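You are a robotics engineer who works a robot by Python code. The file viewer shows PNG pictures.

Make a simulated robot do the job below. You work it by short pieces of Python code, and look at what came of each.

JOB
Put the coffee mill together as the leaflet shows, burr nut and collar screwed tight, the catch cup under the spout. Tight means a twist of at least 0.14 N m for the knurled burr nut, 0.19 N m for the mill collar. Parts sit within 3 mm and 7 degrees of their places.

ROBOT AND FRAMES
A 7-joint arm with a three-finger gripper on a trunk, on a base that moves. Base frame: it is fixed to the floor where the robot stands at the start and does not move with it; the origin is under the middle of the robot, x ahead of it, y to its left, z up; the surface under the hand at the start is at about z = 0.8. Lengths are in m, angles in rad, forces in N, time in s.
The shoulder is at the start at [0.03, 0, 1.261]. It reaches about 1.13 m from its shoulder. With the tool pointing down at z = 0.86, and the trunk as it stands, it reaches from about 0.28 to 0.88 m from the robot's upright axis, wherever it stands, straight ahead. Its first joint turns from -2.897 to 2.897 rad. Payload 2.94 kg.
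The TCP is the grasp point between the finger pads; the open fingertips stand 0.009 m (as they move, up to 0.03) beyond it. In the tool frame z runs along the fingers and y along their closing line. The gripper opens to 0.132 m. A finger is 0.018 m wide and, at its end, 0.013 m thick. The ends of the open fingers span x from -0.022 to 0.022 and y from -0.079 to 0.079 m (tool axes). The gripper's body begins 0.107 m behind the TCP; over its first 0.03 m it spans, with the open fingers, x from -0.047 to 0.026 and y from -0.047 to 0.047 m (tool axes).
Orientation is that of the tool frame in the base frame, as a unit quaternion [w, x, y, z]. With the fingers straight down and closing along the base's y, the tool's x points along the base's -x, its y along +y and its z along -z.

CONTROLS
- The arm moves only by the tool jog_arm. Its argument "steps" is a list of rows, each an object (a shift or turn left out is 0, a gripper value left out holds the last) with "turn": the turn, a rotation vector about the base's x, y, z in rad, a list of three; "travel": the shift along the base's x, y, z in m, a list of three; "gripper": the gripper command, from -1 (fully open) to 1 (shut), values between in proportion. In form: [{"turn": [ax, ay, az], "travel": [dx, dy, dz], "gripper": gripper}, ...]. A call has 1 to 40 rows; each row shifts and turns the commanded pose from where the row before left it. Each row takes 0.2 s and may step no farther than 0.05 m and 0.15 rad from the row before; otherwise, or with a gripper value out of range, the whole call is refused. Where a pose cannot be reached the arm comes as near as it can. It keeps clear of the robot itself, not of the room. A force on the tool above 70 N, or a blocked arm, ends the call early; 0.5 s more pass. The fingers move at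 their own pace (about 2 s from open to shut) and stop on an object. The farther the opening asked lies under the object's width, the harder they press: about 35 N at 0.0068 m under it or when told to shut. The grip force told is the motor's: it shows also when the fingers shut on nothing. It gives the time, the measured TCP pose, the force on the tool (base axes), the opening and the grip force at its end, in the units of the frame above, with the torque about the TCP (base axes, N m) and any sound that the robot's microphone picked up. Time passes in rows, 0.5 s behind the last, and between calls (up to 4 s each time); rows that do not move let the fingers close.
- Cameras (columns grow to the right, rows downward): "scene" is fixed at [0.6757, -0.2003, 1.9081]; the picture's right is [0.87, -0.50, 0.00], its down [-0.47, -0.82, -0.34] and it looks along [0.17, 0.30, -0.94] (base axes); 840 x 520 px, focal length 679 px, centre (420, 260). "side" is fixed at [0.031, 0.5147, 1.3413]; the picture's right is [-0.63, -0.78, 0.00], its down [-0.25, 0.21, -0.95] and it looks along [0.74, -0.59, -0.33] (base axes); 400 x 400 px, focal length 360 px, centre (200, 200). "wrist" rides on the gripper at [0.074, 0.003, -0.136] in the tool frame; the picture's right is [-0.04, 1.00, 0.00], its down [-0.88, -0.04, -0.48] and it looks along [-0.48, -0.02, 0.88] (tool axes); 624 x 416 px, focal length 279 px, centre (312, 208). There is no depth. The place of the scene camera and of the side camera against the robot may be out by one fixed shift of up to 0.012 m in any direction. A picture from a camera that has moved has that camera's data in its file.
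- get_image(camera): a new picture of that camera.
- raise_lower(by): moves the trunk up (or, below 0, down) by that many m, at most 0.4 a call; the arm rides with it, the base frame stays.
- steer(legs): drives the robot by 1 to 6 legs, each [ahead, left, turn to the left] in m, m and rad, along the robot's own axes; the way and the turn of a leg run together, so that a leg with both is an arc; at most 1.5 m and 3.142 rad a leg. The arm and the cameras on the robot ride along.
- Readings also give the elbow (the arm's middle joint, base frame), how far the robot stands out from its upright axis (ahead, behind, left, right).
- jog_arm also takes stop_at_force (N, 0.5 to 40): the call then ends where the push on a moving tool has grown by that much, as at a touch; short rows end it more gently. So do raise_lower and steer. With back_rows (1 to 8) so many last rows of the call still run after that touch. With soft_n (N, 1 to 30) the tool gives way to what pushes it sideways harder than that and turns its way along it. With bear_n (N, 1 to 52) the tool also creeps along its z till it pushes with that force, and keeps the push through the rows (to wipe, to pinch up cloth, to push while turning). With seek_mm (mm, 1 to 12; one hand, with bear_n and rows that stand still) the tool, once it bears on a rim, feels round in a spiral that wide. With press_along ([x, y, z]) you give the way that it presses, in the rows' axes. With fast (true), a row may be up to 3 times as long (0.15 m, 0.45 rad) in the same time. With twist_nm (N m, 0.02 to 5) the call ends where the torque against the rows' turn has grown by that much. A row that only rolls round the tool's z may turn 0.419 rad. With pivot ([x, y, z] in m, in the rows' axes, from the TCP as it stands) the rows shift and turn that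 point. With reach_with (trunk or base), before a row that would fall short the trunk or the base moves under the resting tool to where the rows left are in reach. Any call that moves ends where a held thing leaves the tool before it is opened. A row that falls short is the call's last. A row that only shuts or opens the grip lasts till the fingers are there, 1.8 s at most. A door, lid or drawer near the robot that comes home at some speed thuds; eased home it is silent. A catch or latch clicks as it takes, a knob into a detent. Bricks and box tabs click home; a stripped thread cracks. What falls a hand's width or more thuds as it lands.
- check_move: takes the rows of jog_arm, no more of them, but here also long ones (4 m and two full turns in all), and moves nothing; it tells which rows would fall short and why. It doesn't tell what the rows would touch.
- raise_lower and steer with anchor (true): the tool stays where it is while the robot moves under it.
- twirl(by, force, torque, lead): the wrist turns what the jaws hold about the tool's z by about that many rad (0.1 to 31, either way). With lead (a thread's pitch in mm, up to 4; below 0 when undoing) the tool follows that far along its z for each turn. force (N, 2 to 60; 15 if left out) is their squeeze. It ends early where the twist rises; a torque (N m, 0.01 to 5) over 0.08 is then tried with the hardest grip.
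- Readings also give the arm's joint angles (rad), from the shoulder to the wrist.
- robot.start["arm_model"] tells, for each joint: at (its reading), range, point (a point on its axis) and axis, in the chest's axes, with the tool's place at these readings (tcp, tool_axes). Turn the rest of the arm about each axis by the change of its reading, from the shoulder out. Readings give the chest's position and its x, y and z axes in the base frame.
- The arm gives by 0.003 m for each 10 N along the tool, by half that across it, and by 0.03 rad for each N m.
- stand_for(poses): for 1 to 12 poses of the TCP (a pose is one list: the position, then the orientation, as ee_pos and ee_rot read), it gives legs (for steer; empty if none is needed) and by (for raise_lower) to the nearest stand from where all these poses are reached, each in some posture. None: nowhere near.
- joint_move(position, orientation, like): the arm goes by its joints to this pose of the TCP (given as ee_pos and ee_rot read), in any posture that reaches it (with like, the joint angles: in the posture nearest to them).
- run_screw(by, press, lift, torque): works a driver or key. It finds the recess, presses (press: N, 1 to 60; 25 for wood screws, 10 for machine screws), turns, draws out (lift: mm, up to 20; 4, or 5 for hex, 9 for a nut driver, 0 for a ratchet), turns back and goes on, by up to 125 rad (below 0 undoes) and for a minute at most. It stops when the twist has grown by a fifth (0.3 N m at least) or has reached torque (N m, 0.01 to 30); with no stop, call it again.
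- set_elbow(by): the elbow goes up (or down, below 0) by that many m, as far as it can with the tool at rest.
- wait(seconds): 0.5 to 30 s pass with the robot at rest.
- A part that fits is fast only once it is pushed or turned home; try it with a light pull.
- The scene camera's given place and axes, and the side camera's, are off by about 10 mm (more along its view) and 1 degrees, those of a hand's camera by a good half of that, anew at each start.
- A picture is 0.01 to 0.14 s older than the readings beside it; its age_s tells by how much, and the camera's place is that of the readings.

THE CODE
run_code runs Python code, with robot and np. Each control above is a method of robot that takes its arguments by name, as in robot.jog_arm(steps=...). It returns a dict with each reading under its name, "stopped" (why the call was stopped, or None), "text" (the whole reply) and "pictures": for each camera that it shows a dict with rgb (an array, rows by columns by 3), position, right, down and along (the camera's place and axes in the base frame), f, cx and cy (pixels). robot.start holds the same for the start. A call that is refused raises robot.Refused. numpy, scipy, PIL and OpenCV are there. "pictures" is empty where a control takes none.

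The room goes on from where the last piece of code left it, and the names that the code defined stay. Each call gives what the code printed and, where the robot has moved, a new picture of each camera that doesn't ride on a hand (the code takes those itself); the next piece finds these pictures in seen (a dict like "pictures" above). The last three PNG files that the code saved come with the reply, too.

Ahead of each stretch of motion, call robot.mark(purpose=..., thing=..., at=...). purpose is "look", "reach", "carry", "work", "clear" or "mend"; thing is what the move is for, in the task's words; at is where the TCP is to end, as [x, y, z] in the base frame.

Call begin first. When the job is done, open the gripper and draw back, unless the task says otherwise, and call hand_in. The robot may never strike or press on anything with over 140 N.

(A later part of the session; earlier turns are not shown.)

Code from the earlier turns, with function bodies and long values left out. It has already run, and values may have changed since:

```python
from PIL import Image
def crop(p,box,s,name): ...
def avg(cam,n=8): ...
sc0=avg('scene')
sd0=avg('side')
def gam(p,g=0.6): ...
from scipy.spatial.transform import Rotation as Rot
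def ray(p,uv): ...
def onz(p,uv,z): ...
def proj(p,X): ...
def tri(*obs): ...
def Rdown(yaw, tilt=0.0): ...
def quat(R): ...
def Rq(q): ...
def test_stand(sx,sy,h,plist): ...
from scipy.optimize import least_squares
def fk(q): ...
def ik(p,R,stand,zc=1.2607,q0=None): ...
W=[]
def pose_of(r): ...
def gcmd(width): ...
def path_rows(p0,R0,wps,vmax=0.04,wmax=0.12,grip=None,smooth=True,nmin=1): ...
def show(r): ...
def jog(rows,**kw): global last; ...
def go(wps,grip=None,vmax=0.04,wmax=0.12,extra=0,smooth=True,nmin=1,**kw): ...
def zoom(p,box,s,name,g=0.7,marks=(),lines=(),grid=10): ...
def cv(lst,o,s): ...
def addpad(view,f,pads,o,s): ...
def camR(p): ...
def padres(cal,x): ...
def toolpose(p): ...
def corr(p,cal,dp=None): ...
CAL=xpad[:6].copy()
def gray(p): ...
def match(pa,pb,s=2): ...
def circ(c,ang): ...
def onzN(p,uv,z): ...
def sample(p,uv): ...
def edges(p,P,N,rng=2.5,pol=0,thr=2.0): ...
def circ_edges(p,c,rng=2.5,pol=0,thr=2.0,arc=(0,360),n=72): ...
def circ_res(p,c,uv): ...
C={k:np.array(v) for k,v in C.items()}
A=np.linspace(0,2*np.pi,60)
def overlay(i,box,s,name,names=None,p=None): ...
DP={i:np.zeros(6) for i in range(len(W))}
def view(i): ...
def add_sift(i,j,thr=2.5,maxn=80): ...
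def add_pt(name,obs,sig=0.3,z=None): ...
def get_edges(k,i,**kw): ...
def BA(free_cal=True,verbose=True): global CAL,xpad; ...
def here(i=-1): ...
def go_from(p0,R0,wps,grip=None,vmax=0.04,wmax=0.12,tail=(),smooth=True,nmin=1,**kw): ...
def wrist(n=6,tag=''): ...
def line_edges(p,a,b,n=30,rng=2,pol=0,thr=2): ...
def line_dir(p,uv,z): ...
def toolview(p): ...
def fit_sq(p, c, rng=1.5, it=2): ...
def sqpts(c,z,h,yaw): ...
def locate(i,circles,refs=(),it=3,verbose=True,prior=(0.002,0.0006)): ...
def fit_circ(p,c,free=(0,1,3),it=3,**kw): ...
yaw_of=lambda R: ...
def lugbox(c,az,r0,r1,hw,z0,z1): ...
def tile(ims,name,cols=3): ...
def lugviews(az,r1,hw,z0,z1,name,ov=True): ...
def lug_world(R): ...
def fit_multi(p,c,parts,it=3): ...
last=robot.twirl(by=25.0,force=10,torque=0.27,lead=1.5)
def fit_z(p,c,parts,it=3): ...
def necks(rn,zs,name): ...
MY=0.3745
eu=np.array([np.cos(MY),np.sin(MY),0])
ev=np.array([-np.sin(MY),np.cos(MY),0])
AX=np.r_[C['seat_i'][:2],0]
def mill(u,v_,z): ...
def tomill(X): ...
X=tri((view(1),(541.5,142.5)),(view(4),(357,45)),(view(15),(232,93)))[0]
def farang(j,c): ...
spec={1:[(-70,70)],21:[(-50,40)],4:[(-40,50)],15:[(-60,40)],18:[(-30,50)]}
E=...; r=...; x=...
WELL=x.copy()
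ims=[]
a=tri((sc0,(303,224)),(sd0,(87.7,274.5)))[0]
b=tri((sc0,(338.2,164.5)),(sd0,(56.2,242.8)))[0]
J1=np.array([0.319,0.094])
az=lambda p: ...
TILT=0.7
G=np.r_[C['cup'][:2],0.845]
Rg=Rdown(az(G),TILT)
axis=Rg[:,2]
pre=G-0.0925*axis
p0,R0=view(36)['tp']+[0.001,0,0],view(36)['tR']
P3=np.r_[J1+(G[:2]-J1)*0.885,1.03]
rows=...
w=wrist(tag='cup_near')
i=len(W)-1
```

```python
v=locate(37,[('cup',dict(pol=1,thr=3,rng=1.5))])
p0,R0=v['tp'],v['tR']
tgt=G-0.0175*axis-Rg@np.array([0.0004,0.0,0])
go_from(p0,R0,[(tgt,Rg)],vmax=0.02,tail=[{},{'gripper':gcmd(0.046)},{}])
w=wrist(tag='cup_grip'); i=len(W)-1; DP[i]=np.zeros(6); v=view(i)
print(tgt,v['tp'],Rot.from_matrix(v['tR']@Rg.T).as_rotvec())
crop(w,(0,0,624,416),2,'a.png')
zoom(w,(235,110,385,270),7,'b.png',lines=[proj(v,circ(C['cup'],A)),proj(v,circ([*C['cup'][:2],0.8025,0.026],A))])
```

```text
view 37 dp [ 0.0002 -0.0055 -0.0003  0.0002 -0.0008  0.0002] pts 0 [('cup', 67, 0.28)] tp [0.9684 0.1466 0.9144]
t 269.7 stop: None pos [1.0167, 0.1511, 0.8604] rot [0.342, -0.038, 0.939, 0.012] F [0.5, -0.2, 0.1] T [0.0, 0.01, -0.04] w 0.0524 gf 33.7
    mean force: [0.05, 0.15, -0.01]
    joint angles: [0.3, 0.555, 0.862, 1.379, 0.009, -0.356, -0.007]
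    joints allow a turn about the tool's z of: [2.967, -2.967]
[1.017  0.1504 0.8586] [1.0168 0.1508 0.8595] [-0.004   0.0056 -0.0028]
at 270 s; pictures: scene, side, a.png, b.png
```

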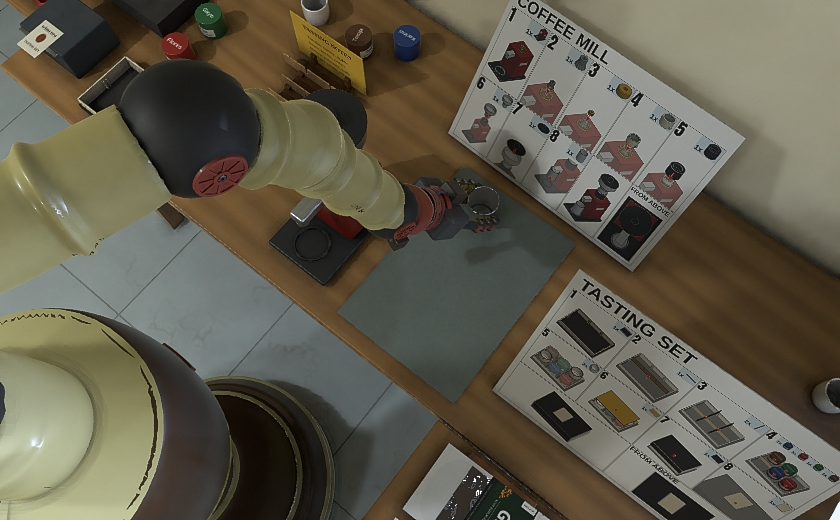

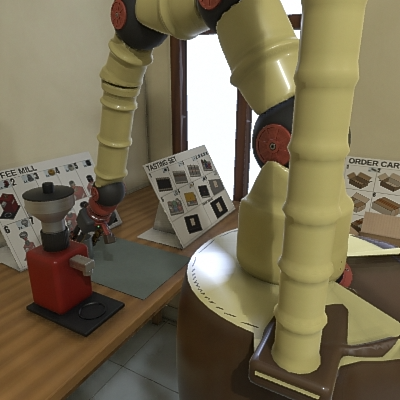

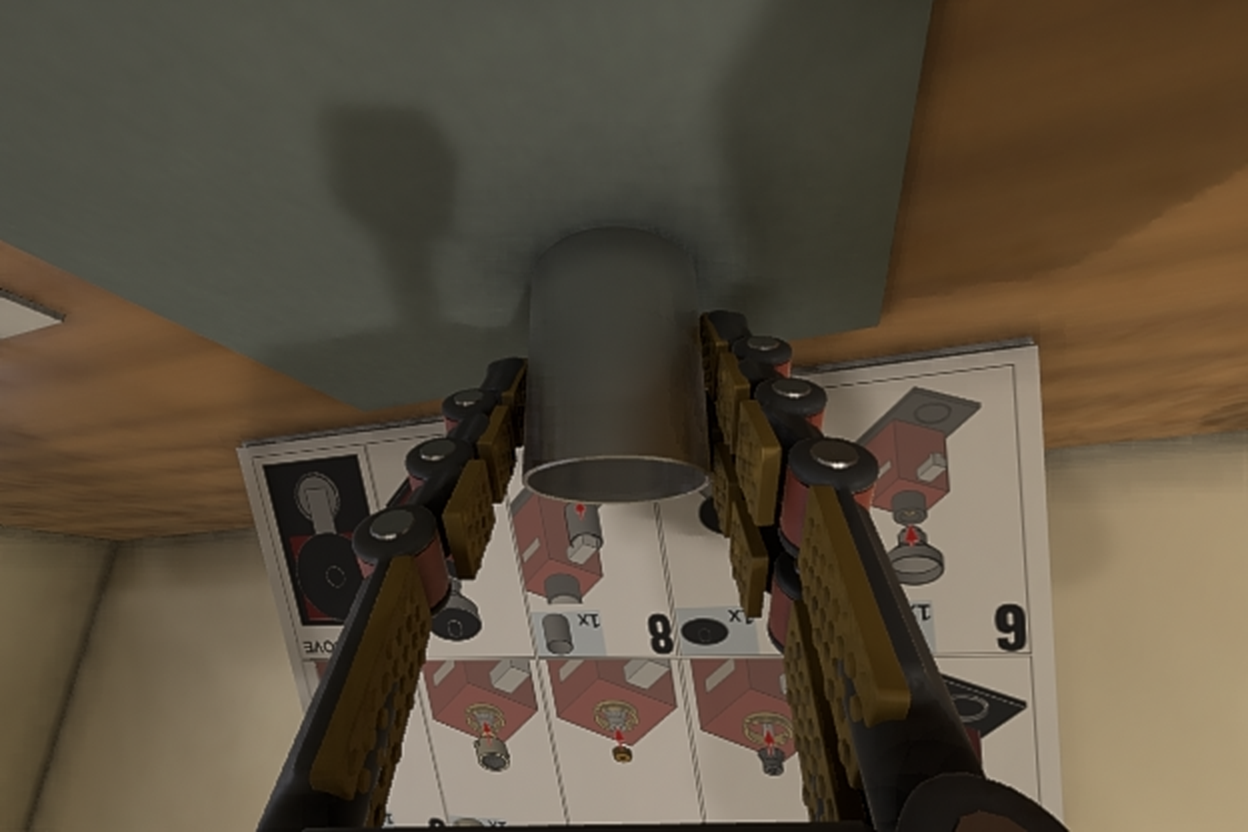

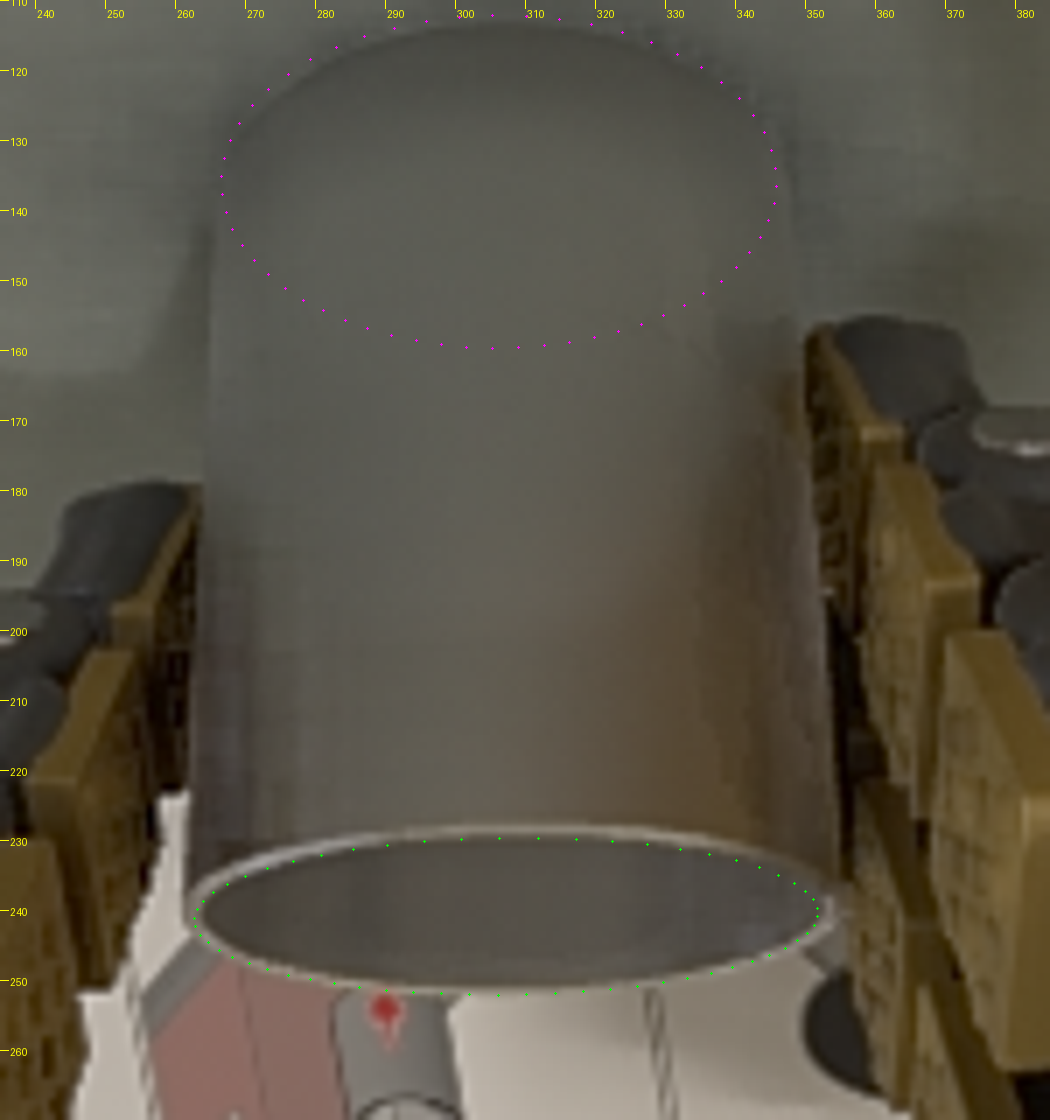

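```python
p0=(v['tp']+np.array(last['ee_pos']))/2;R0=v['tR']
cb=R0.T@(np.r_[C['cup'][:2],0.8025]-p0)+np.array([0,0.0005,0]); up_t=R0.T@np.array([0,0,1.]); print(cb,up_t)
Rlev=Rot.from_euler('z',-az(G)).as_matrix()@R0
def cuppose(X,yaw=None):
    yaw=az(X) if yaw is None else yaw
    R=Rot.from_euler('z',yaw).as_matrix()@Rlev; return X-R@cb,R
wps=[cuppose(np.r_[C['cup'][:2]-[0.004,0],0.834]),cuppose(mill(-0.07,-0.165,0.838)),cuppose(mill(-0.130,-0.085,0.833)),cuppose(mill(-0.130,-0.003,0.83)),cuppose(mill(-0.096,0,0.828))]
rows=path_rows(p0,R0,wps,vmax=0.028)
print(np.round([tomill(x) for x in p0+np.cumsum([r['travel'] for r in rows],0)],3)); ck=robot.check_move(steps=rows)['text']; print(ck)
assert ck.startswith('every row')
robot.mark(purpose='carry',thing='catch cup',at=[float(x) for x in cuppose(mill(-0.0953,0,0.814))[0]])
jog(rows)
w=wrist(tag='cup_hover'); i=len(W)-1; DP[i]=np.zeros(6); v=view(i)
print(wps[-1][0],v['tp'],Rot.from_matrix(v['tR']@wps[-1][1].T).as_rotvec())
crop(w,(0,0,624,416),2,'a.png')
zoom(w,(235,60,385,270),6,'b.png',g=0.5,lines=[proj(v,circ([WELL[0],WELL[1],0.818,0.0315],A)),proj(v,circ([WELL[0],WELL[1],0.818,0.0285],A)),proj(v,circ([WELL[0],WELL[1],0.814,0.0315],A))])
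```

```text
[0.0281 0.0001 0.0514] [-0.6397 -0.0035 -0.7686]
[[ 0.122 -0.192  0.87 ]
 [ 0.114 -0.191  0.884]
 [ 0.093 -0.187  0.892]
 [ 0.066 -0.183  0.893]
 [ 0.039 -0.179  0.893]
 [ 0.012 -0.175  0.894]
 [-0.016 -0.171  0.894]
 [-0.043 -0.167  0.895]
 [-0.069 -0.161  0.895]
 [-0.091 -0.147  0.895]
 [-0.108 -0.125  0.893]
 [-0.125 -0.104  0.892]
 [-0.137 -0.08   0.891]
 [-0.141 -0.054  0.889]
 [-0.141 -0.026  0.888]
 [-0.133 -0.007  0.887]
 [-0.117 -0.     0.886]
 [-0.107  0.     0.885]]
every row is in reach
t 274.4 stop: None pos [0.7334, 0.2464, 0.8847] rot [0.337, -0.161, 0.926, 0.058] F [0.1, 0.0, -0.2] T [0.01, -0.01, 0.04] w 0.0524 gf 33.2
    joint angles: [0.023, 0.133, 1.147, 1.937, 0.017, -0.777, 0.0]
    joints allow a turn about the tool's z of: [2.967, -2.967]
[0.7318 0.2459 0.8855] [0.7331 0.2466 0.8856] [ 0.0015 -0.0025 -0.0074]
at 274 s; pictures: scene, side, a.png, b.png
```

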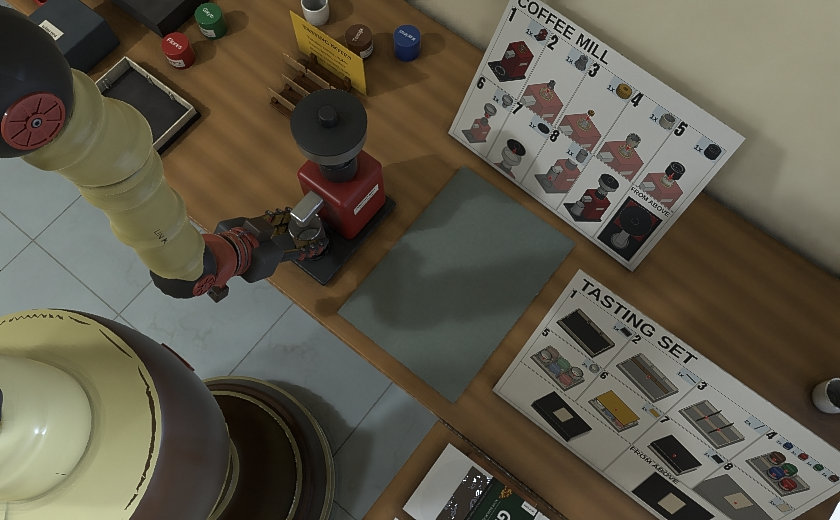

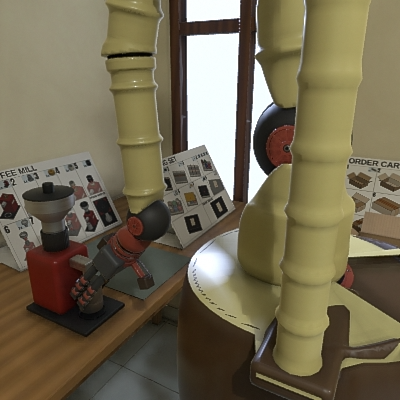

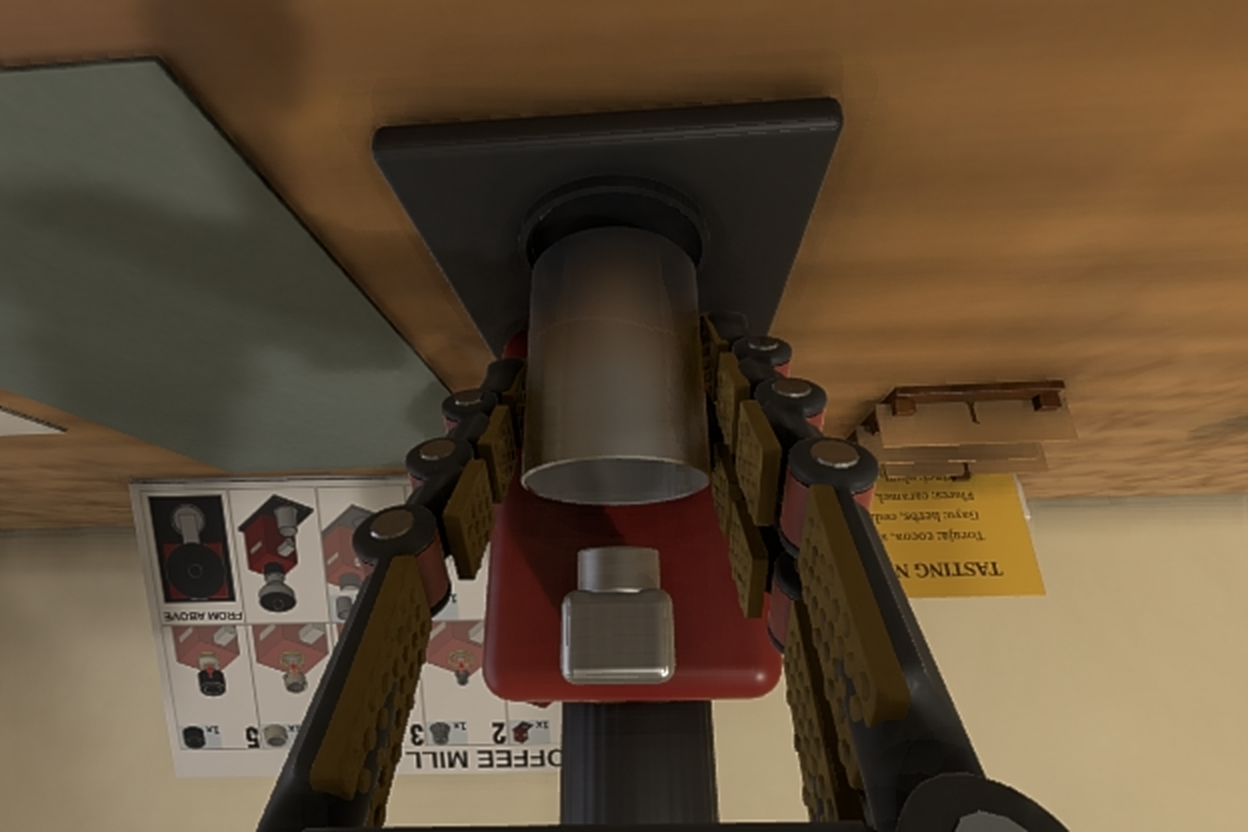

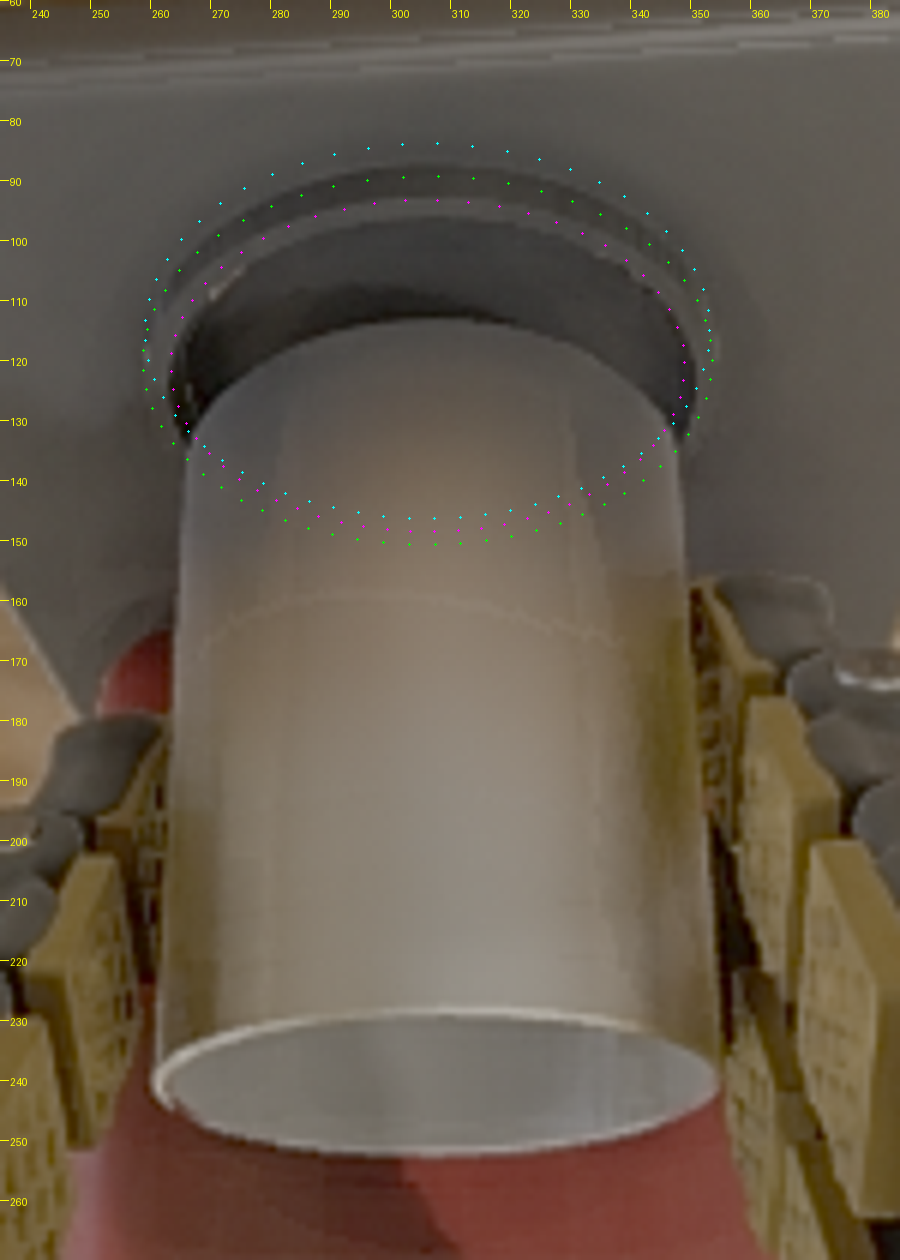

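```python
# x: cx,cy,zfloor,zrim,ri,ro
x=np.array([WELL[0],WELL[1],0.8155,0.820,0.0283,0.0318])
for it in range(4):
    E=[];rg=2 if it==0 else 1.2
    for j,(a,b) in {1:(-70,70),21:(-50,40)}.items():
        a0=farang(j,x)
        E.append((j,2,4,circ_edges(view(j),x[[0,1,2,4]],pol=-1,rng=rg,thr=1.2,arc=(a0+a,a0+b),n=30)))
        E.append((j,3,4,circ_edges(view(j),x[[0,1,3,4]],pol=1,rng=rg,thr=1.2,arc=(a0+a,a0+b),n=30)))
    for j,(a,b) in {1:(-60,60),21:(-10,50),39:(-55,55)}.items():
        a0=farang(j,x)+180
        E.append((j,2,5,circ_edges(view(j),x[[0,1,2,5]],pol=1,rng=rg,thr=1.2,arc=(a0+a,a0+b),n=30)))
        E.append((j,3,5,circ_edges(view(j),x[[0,1,3,5]],pol=-1,rng=rg,thr=1.2,arc=(a0+a,a0+b),n=30)))
    E.append((39,3,4,circ_edges(view(39),x[[0,1,3,4]],pol=1,rng=rg,thr=1.2,arc=(100,300),n=50)))
    for j,arc in {4:(190,300),15:(130,220),18:(180,260),29:(150,250),35:(150,250)}.items():
        E.append((j,3,4,circ_edges(view(j),x[[0,1,3,4]],pol=1,rng=rg,thr=1.2,arc=arc,n=30)))
    def f(y):
        Vv={j:view(j) for j,*_ in E}; Vv[39]=corr(W[39],CAL,y[6:])
        return np.concatenate([circ_res(Vv[j],y[[0,1,a,b]],e)/0.5 for j,a,b,e in E]+[y[6:9]/0.002,y[9:]/0.0006])
    r=least_squares(f,np.r_[x,DP[39]],x_scale=.001,loss='soft_l1');x=r.x[:6];DP[39]=r.x[6:]
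print(x,tomill(x[:3]),DP[39],np.sqrt(np.mean(r.fun**2))*.5,[(j,a,b,len(e)) for j,a,b,e in E])
v=view(39); cbw=v['tp']+v['tR']@cb; print('cup bottom',cbw,tomill(cbw),'up',v['tR']@up_t)
print('cup rim',fit_circ(v,[*cbw[:2],cbw[2]+0.0702,0.0251],free=(0,1,2),pol=1,rng=1.5,arc=(130,290)))
zoom(W[39],(235,60,385,270),6,'b.png',g=0.5,lines=[proj(v,circ(x[[0,1,3,5]],A)),proj(v,circ(x[[0,1,3,4]],A)),proj(v,circ(x[[0,1,2,5]],A)),proj(v,circ([*cbw,0.026],A))])
WELL=x.copy()
```

```text
[0.7433 0.2497 0.8145 0.8186 0.0292 0.0317] [-0.0951 -0.0003  0.8145] [-0.0002  0.0005 -0.0001  0.     -0.0008 -0.0016] 0.33806105305568146 [(1, 2, 4, 10), (1, 3, 4, 20), (21, 2, 4, 29), (21, 3, 4, 30), (1, 2, 5, 30), (1, 3, 5, 30), (21, 2, 5, 30), (21, 3, 5, 30), (39, 2, 5, 30), (39, 3, 5, 30), (39, 3, 4, 49), (4, 3, 4, 30), (15, 3, 4, 30), (18, 3, 4, 19), (29, 3, 4, 26), (35, 3, 4, 27)]
cup bottom [0.7438 0.2495 0.8266] [-0.0948 -0.0007  0.8266] up [-0.002  -0.0013  1.    ]
cup rim (array([0.7391, 0.2482, 0.8983, 0.0251]), 0.14, 60)
at 274 s; pictures: b.png
```

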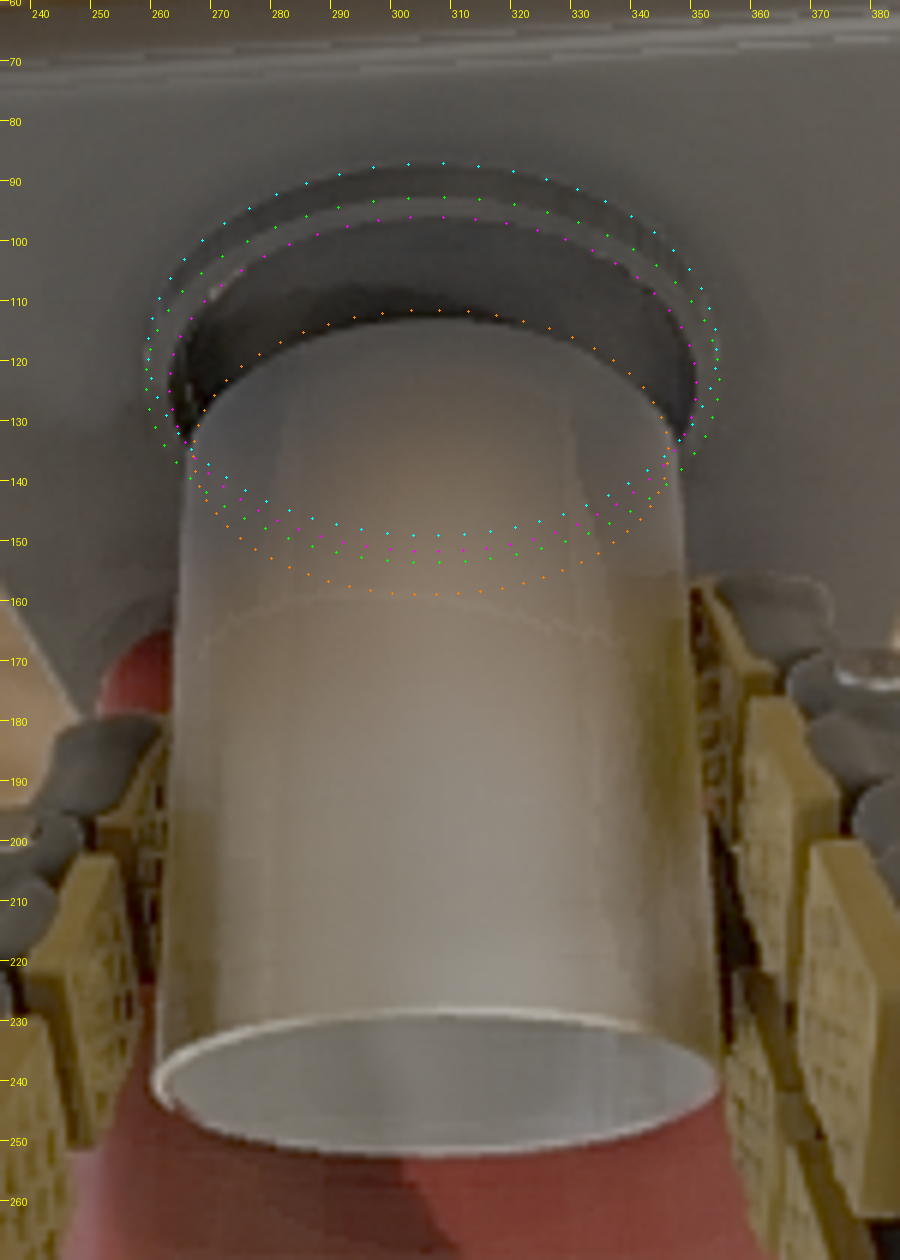

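```python
d=WELL[:2]-cbw[:2]
rows=[{'travel':[float(d[0]/2),float(d[1]/2),-0.003]}]*2+[{'travel':[0,0,-0.002]} for k in range(7)]
jog(rows,stop_at_force=3)
w=wrist(tag='cup_down'); i=len(W)-1; DP[i]=np.zeros(6)
C['well_i']=WELL[[0,1,3,4]];C['well_b']=WELL[[0,1,2,5]];C['well_o']=WELL[[0,1,3,5]]
v=locate(i,[('well_b',dict(pol=1,thr=1.2,arc=(150,255))),('well_o',dict(pol=-1,thr=1.2,arc=(150,255)))])
cbw=v['tp']+v['tR']@cb; print('cup bottom',cbw,tomill(cbw),'up',v['tR']@up_t)
zoom(w,(235,80,385,270),6,'b.png',g=0.5,lines=[proj(v,circ(C['well_i'],A)),proj(v,circ(C['well_b'],A))])
```

```text
t 276.4 stop: stopped in row 7: the force on the tool changed by as much as was asked; the commanded pose now lies on the row's line, as far along as the tool got pos [0.7323, 0.2456, 0.8732] rot [0.337, -0.162, 0.926, 0.058] F [-0.6, -0.2, -0.5] T [-0.01, 0.0, 0.01] w 0.0524 gf 33.4
    joint angles: [0.024, 0.164, 1.164, 1.909, 0.016, -0.798, 0.0]
    joints allow a turn about the tool's z of: [2.967, -2.967]
    stopped in row 7: the force on the tool changed by as much as was asked; the commanded pose now lies on the row's line, as far along as the tool got
view 40 dp [-0.0001 -0.0004 -0.0001  0.0008 -0.0007  0.0001] pts 0 [('well_b', 72, 0.23), ('well_o', 72, 0.2)] tp [0.7323 0.2452 0.8723]
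cup bottom [0.7431 0.249  0.8149] [-0.0956 -0.0009  0.8149] up [-0.003  -0.0013  1.    ]
at 276 s; pictures: scene, side, b.png
```

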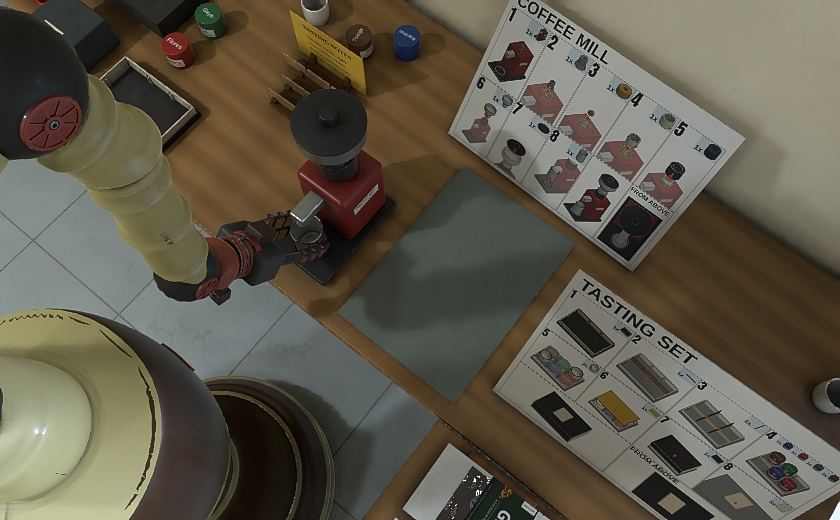

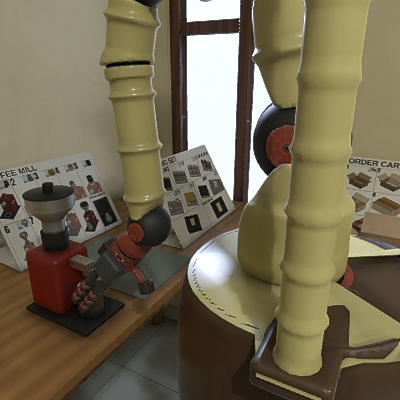

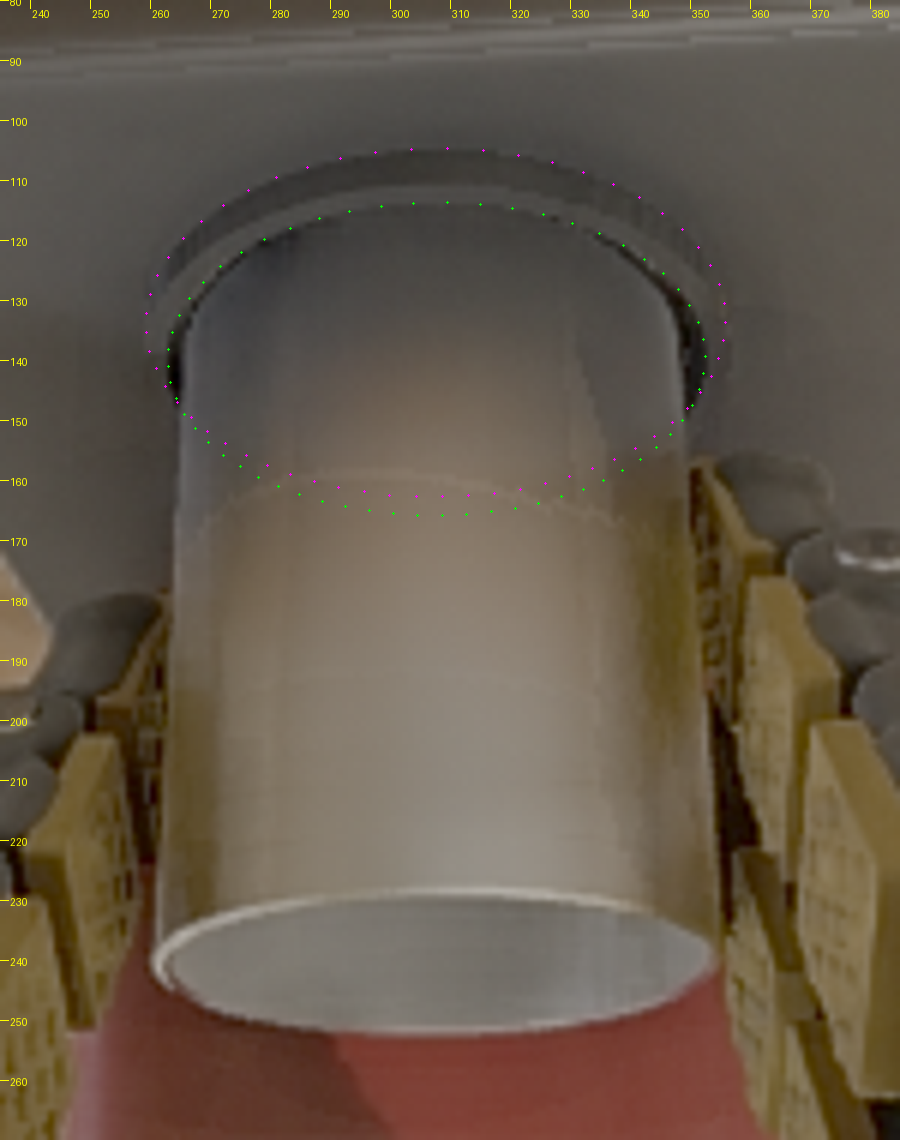

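```python
p0,R0=v['tp'],v['tR']; ax_=R0[:,2]
p1=p0-0.075*ax_; p2=p1+np.array([0,0,0.10])-0.02*eu
rows=path_rows(p0,R0,[(p1,None),(p2,None)],vmax=0.03)
rows[2]['gripper']=-1.0
ck=robot.check_move(steps=rows)['text']; print(ck,p2)
assert ck.startswith('every row')
robot.mark(purpose='clear',thing='catch cup',at=[float(x) for x in p2])
jog([{'gripper':gcmd(0.074)}]+rows)
w=wrist(tag='final'); i=len(W)-1; DP[i]=np.zeros(6); v=view(i)
crop(gam(w,.75),(0,0,624,416),2,'a.png')
sd=avg('side',6); sc=avg('scene',6)
crop(gam(sd,.65),(10,170,140,345),7,'b.png'); crop(gam(sc,.65),(255,75,415,295),6,'c.png')
```

```text
every row is in reach [0.6682 0.222  1.0298]
t 279.3 stop: None pos [0.6677, 0.2228, 1.0323] rot [0.337, -0.162, 0.926, 0.055] F [-1.2, 0.4, 0.7] T [0.01, 0.05, 0.01] w 0.1319 gf 0.1
    joint angles: [0.017, -0.286, 0.867, 2.405, 0.031, -0.543, -0.016]
    joints allow a turn about the tool's z of: [2.967, -2.967]
at 279 s; pictures: scene, side, a.png, b.png, c.png
```

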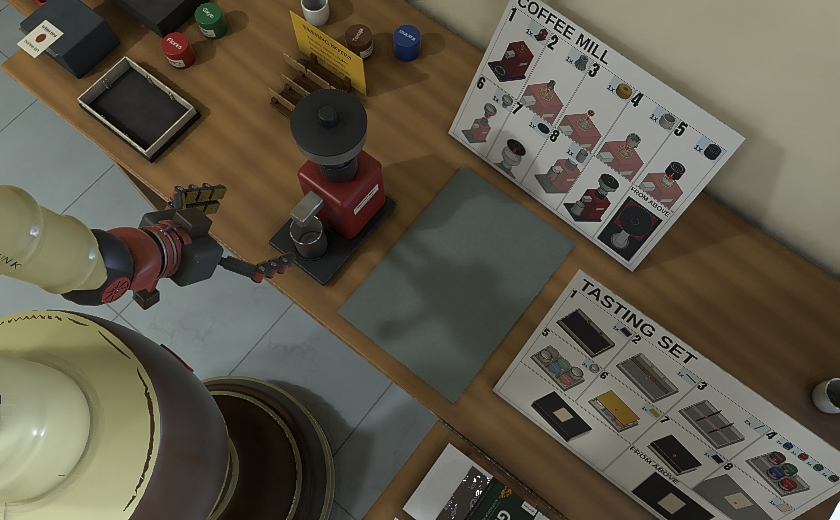

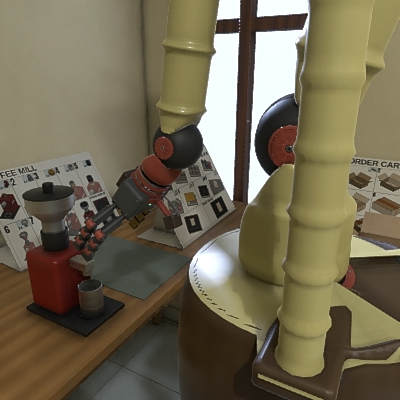

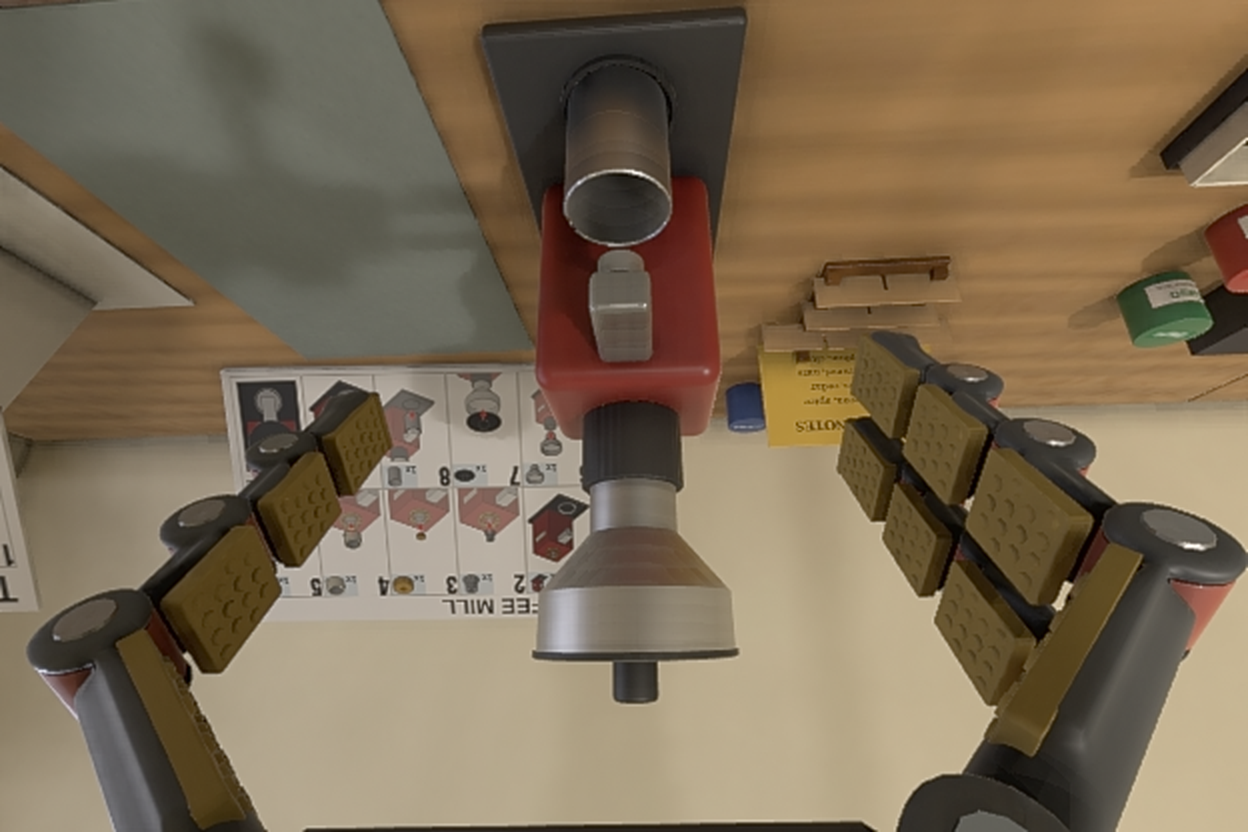

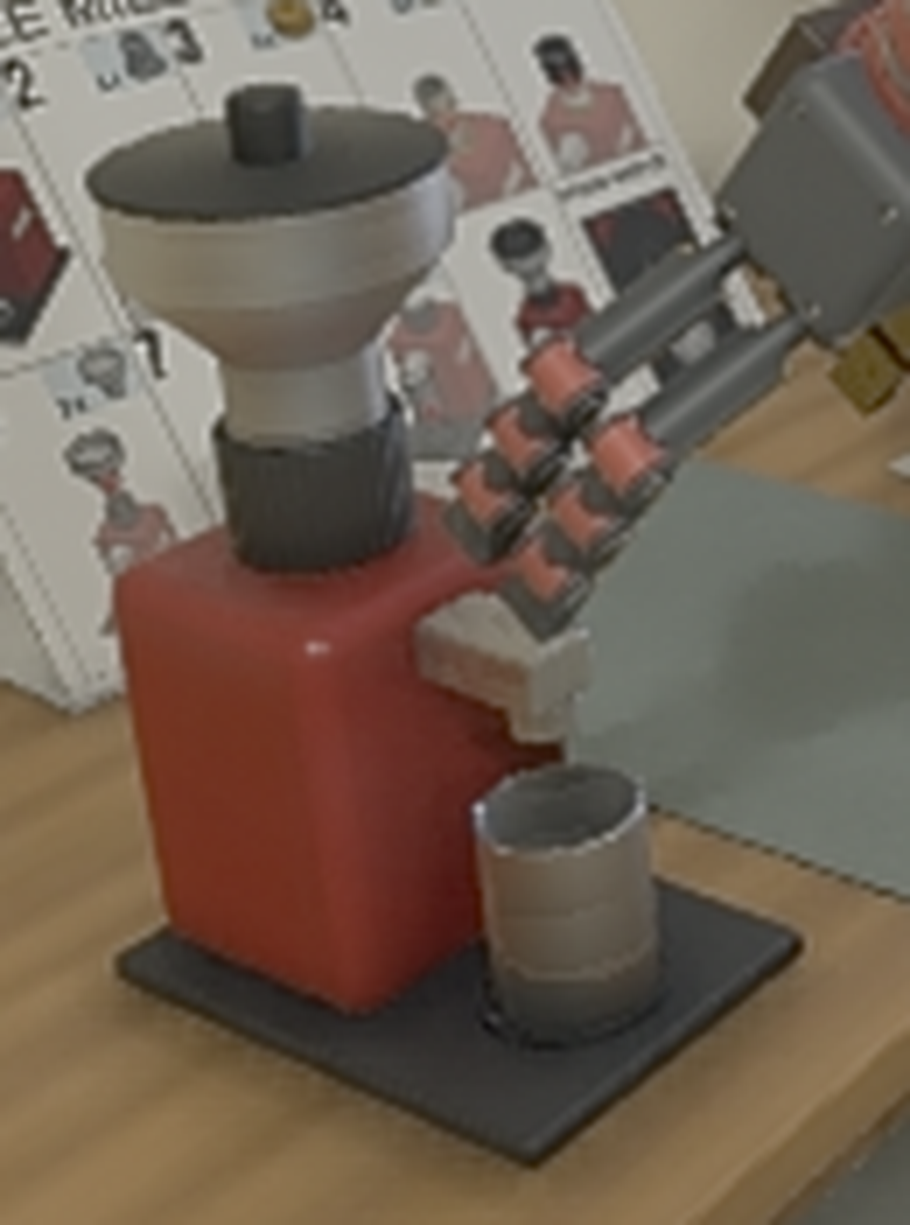

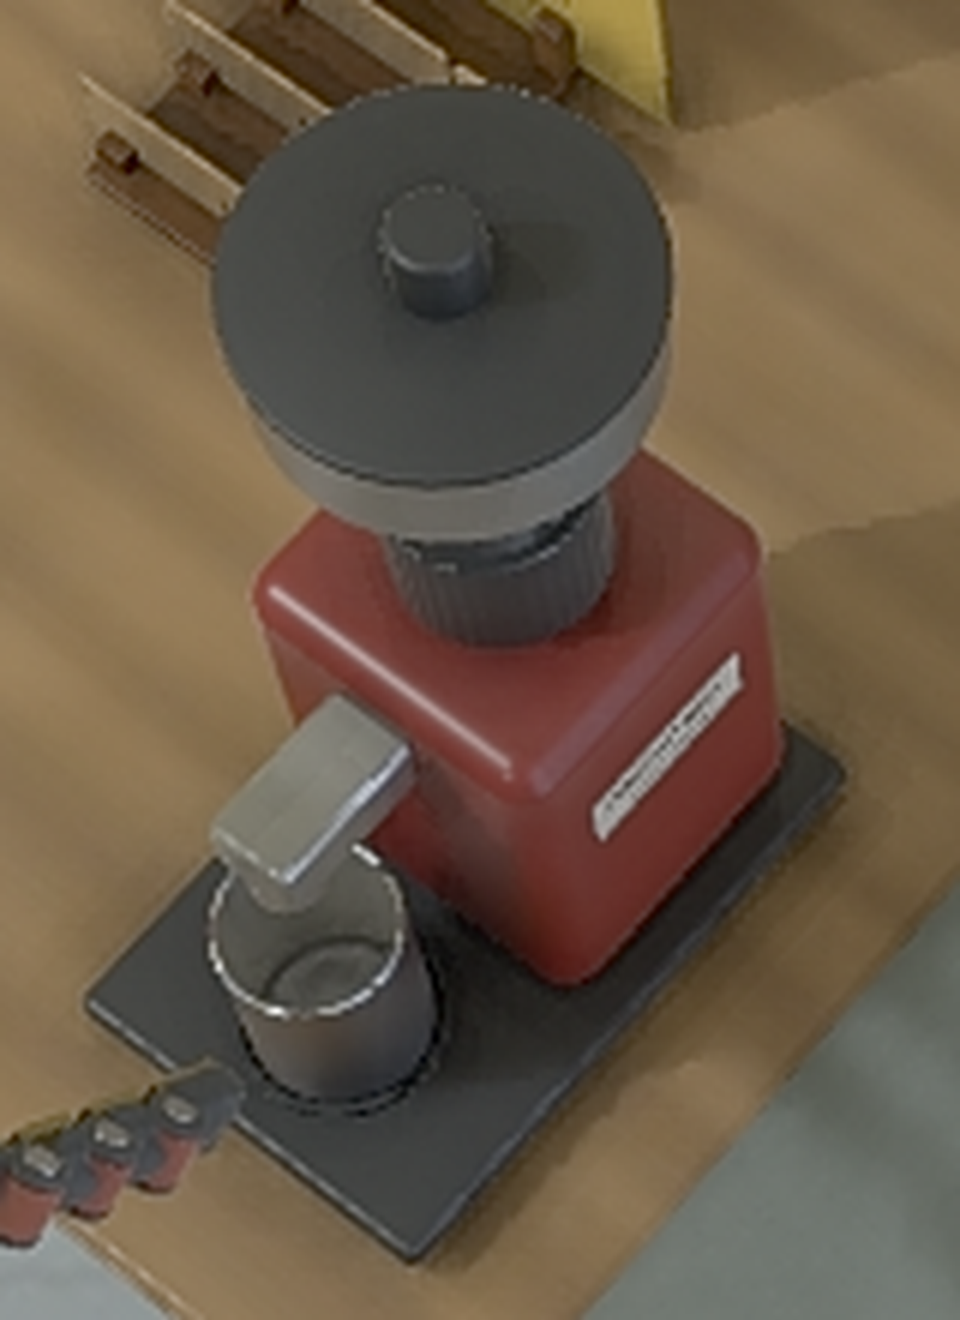

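```python
v=locate(41,[('well_b',dict(pol=1,thr=1.2,arc=(150,255))),('well_o',dict(pol=-1,thr=1.2,arc=(150,255)))])
print('cup rim',fit_circ(v,[WELL[0],WELL[1],0.8847,0.0251],free=(0,1),pol=1,rng=1.5)[0],WELL[:2])
a_=C['seat_i'][:2]
L=[proj(v,circ([*a_,z,r_],A)) for z,r_ in ((0.961,0.03),(1.0036,0.03),(1.0645,0.052),(1.0936,0.054),(1.1146,0.012))]
zoom(W[41],(250,180,385,365),7,'a.png',g=0.6,lines=L)
d=np.abs(sc['f32']/sc['f32'].mean()-sc0['f32']/sc0['f32'].mean()).mean(2)
Image.fromarray(np.clip(d*400,0,255).astype(np.uint8)).resize((1260,780)).save('b.png')
```

```text
view 41 dp [-0.0012 -0.0004 -0.0005  0.0002 -0.0007 -0.0001] pts 0 [('well_b', 69, 0.19), ('well_o', 69, 0.24)] tp [0.6678 0.2228 1.0305]
cup rim [0.743  0.2488 0.8847 0.0251] [0.7433 0.2497]
at 279 s; pictures: a.png, b.png
```

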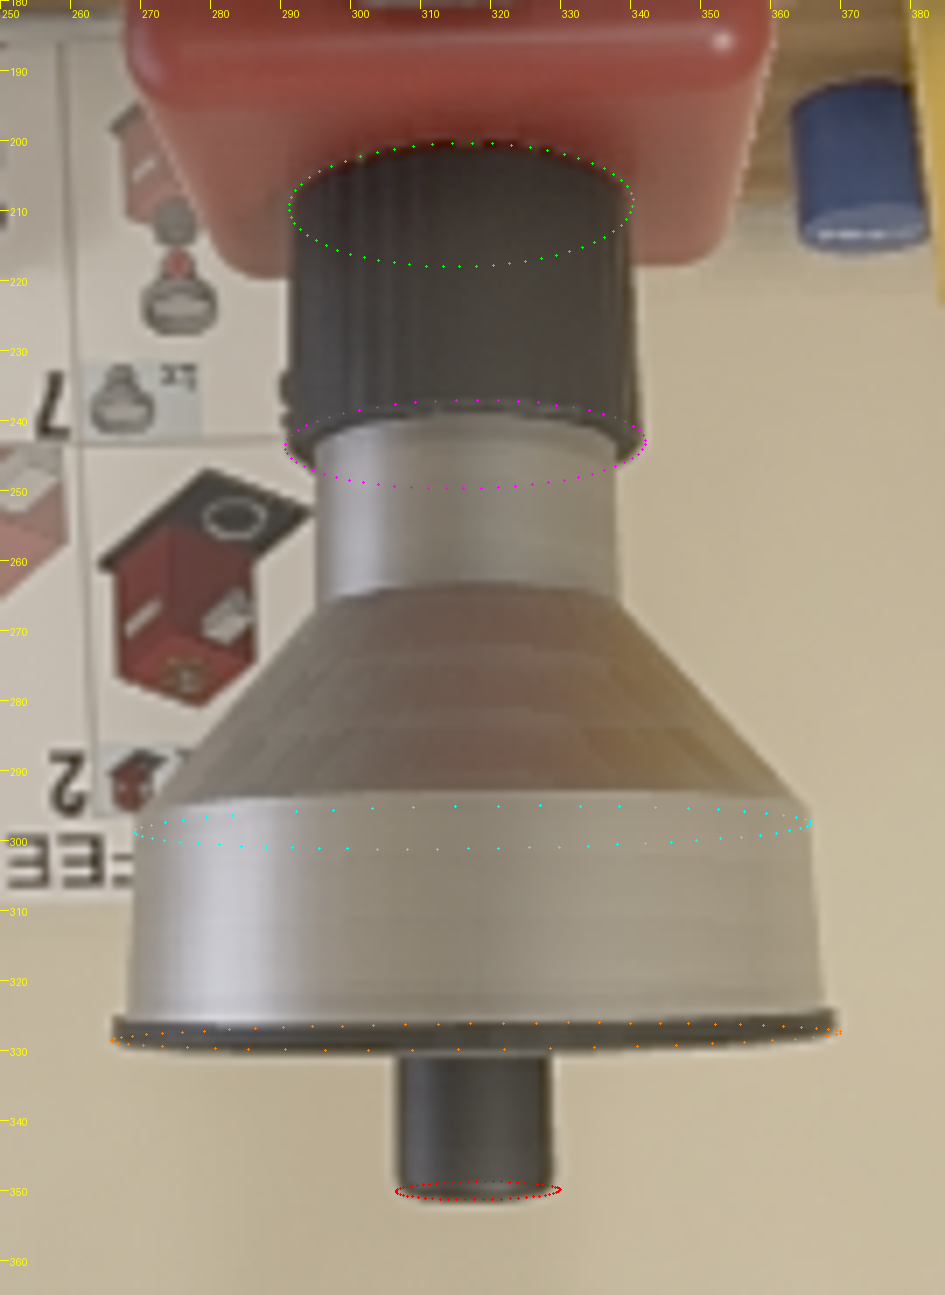

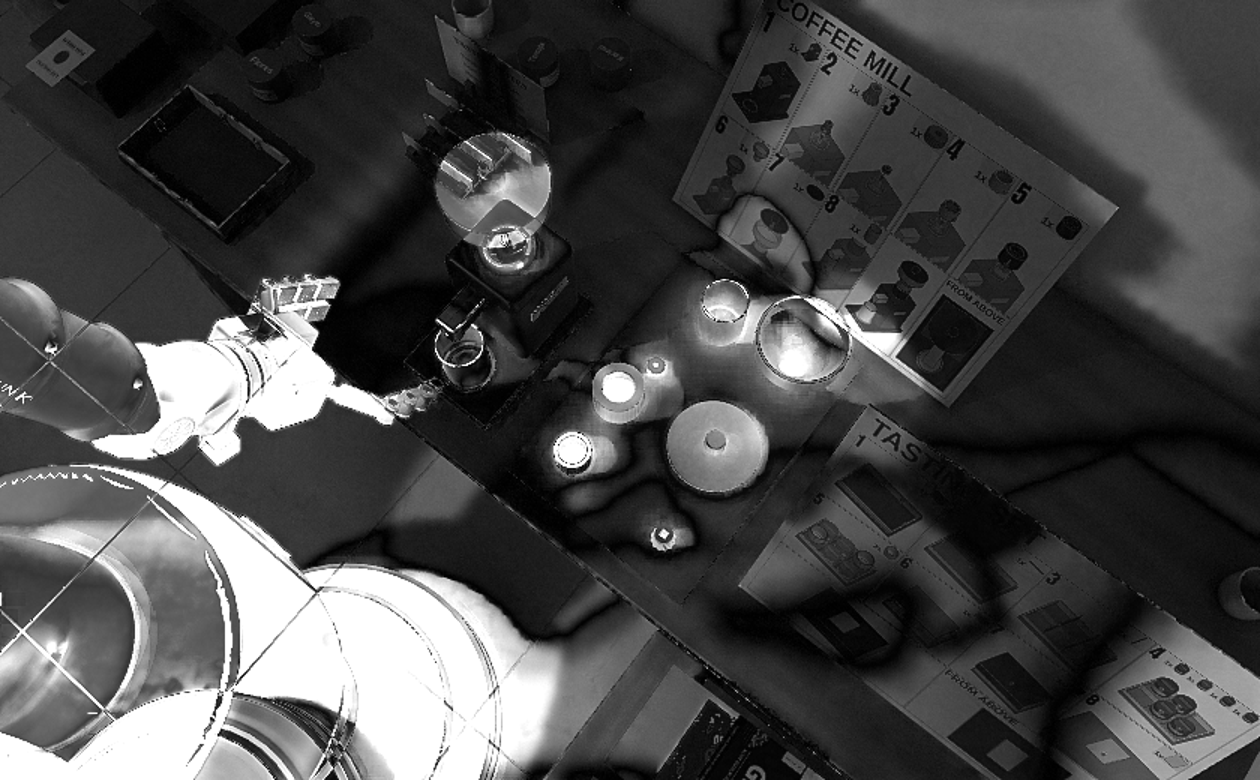

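Request:
hand_in()

```text
Handed in.
```

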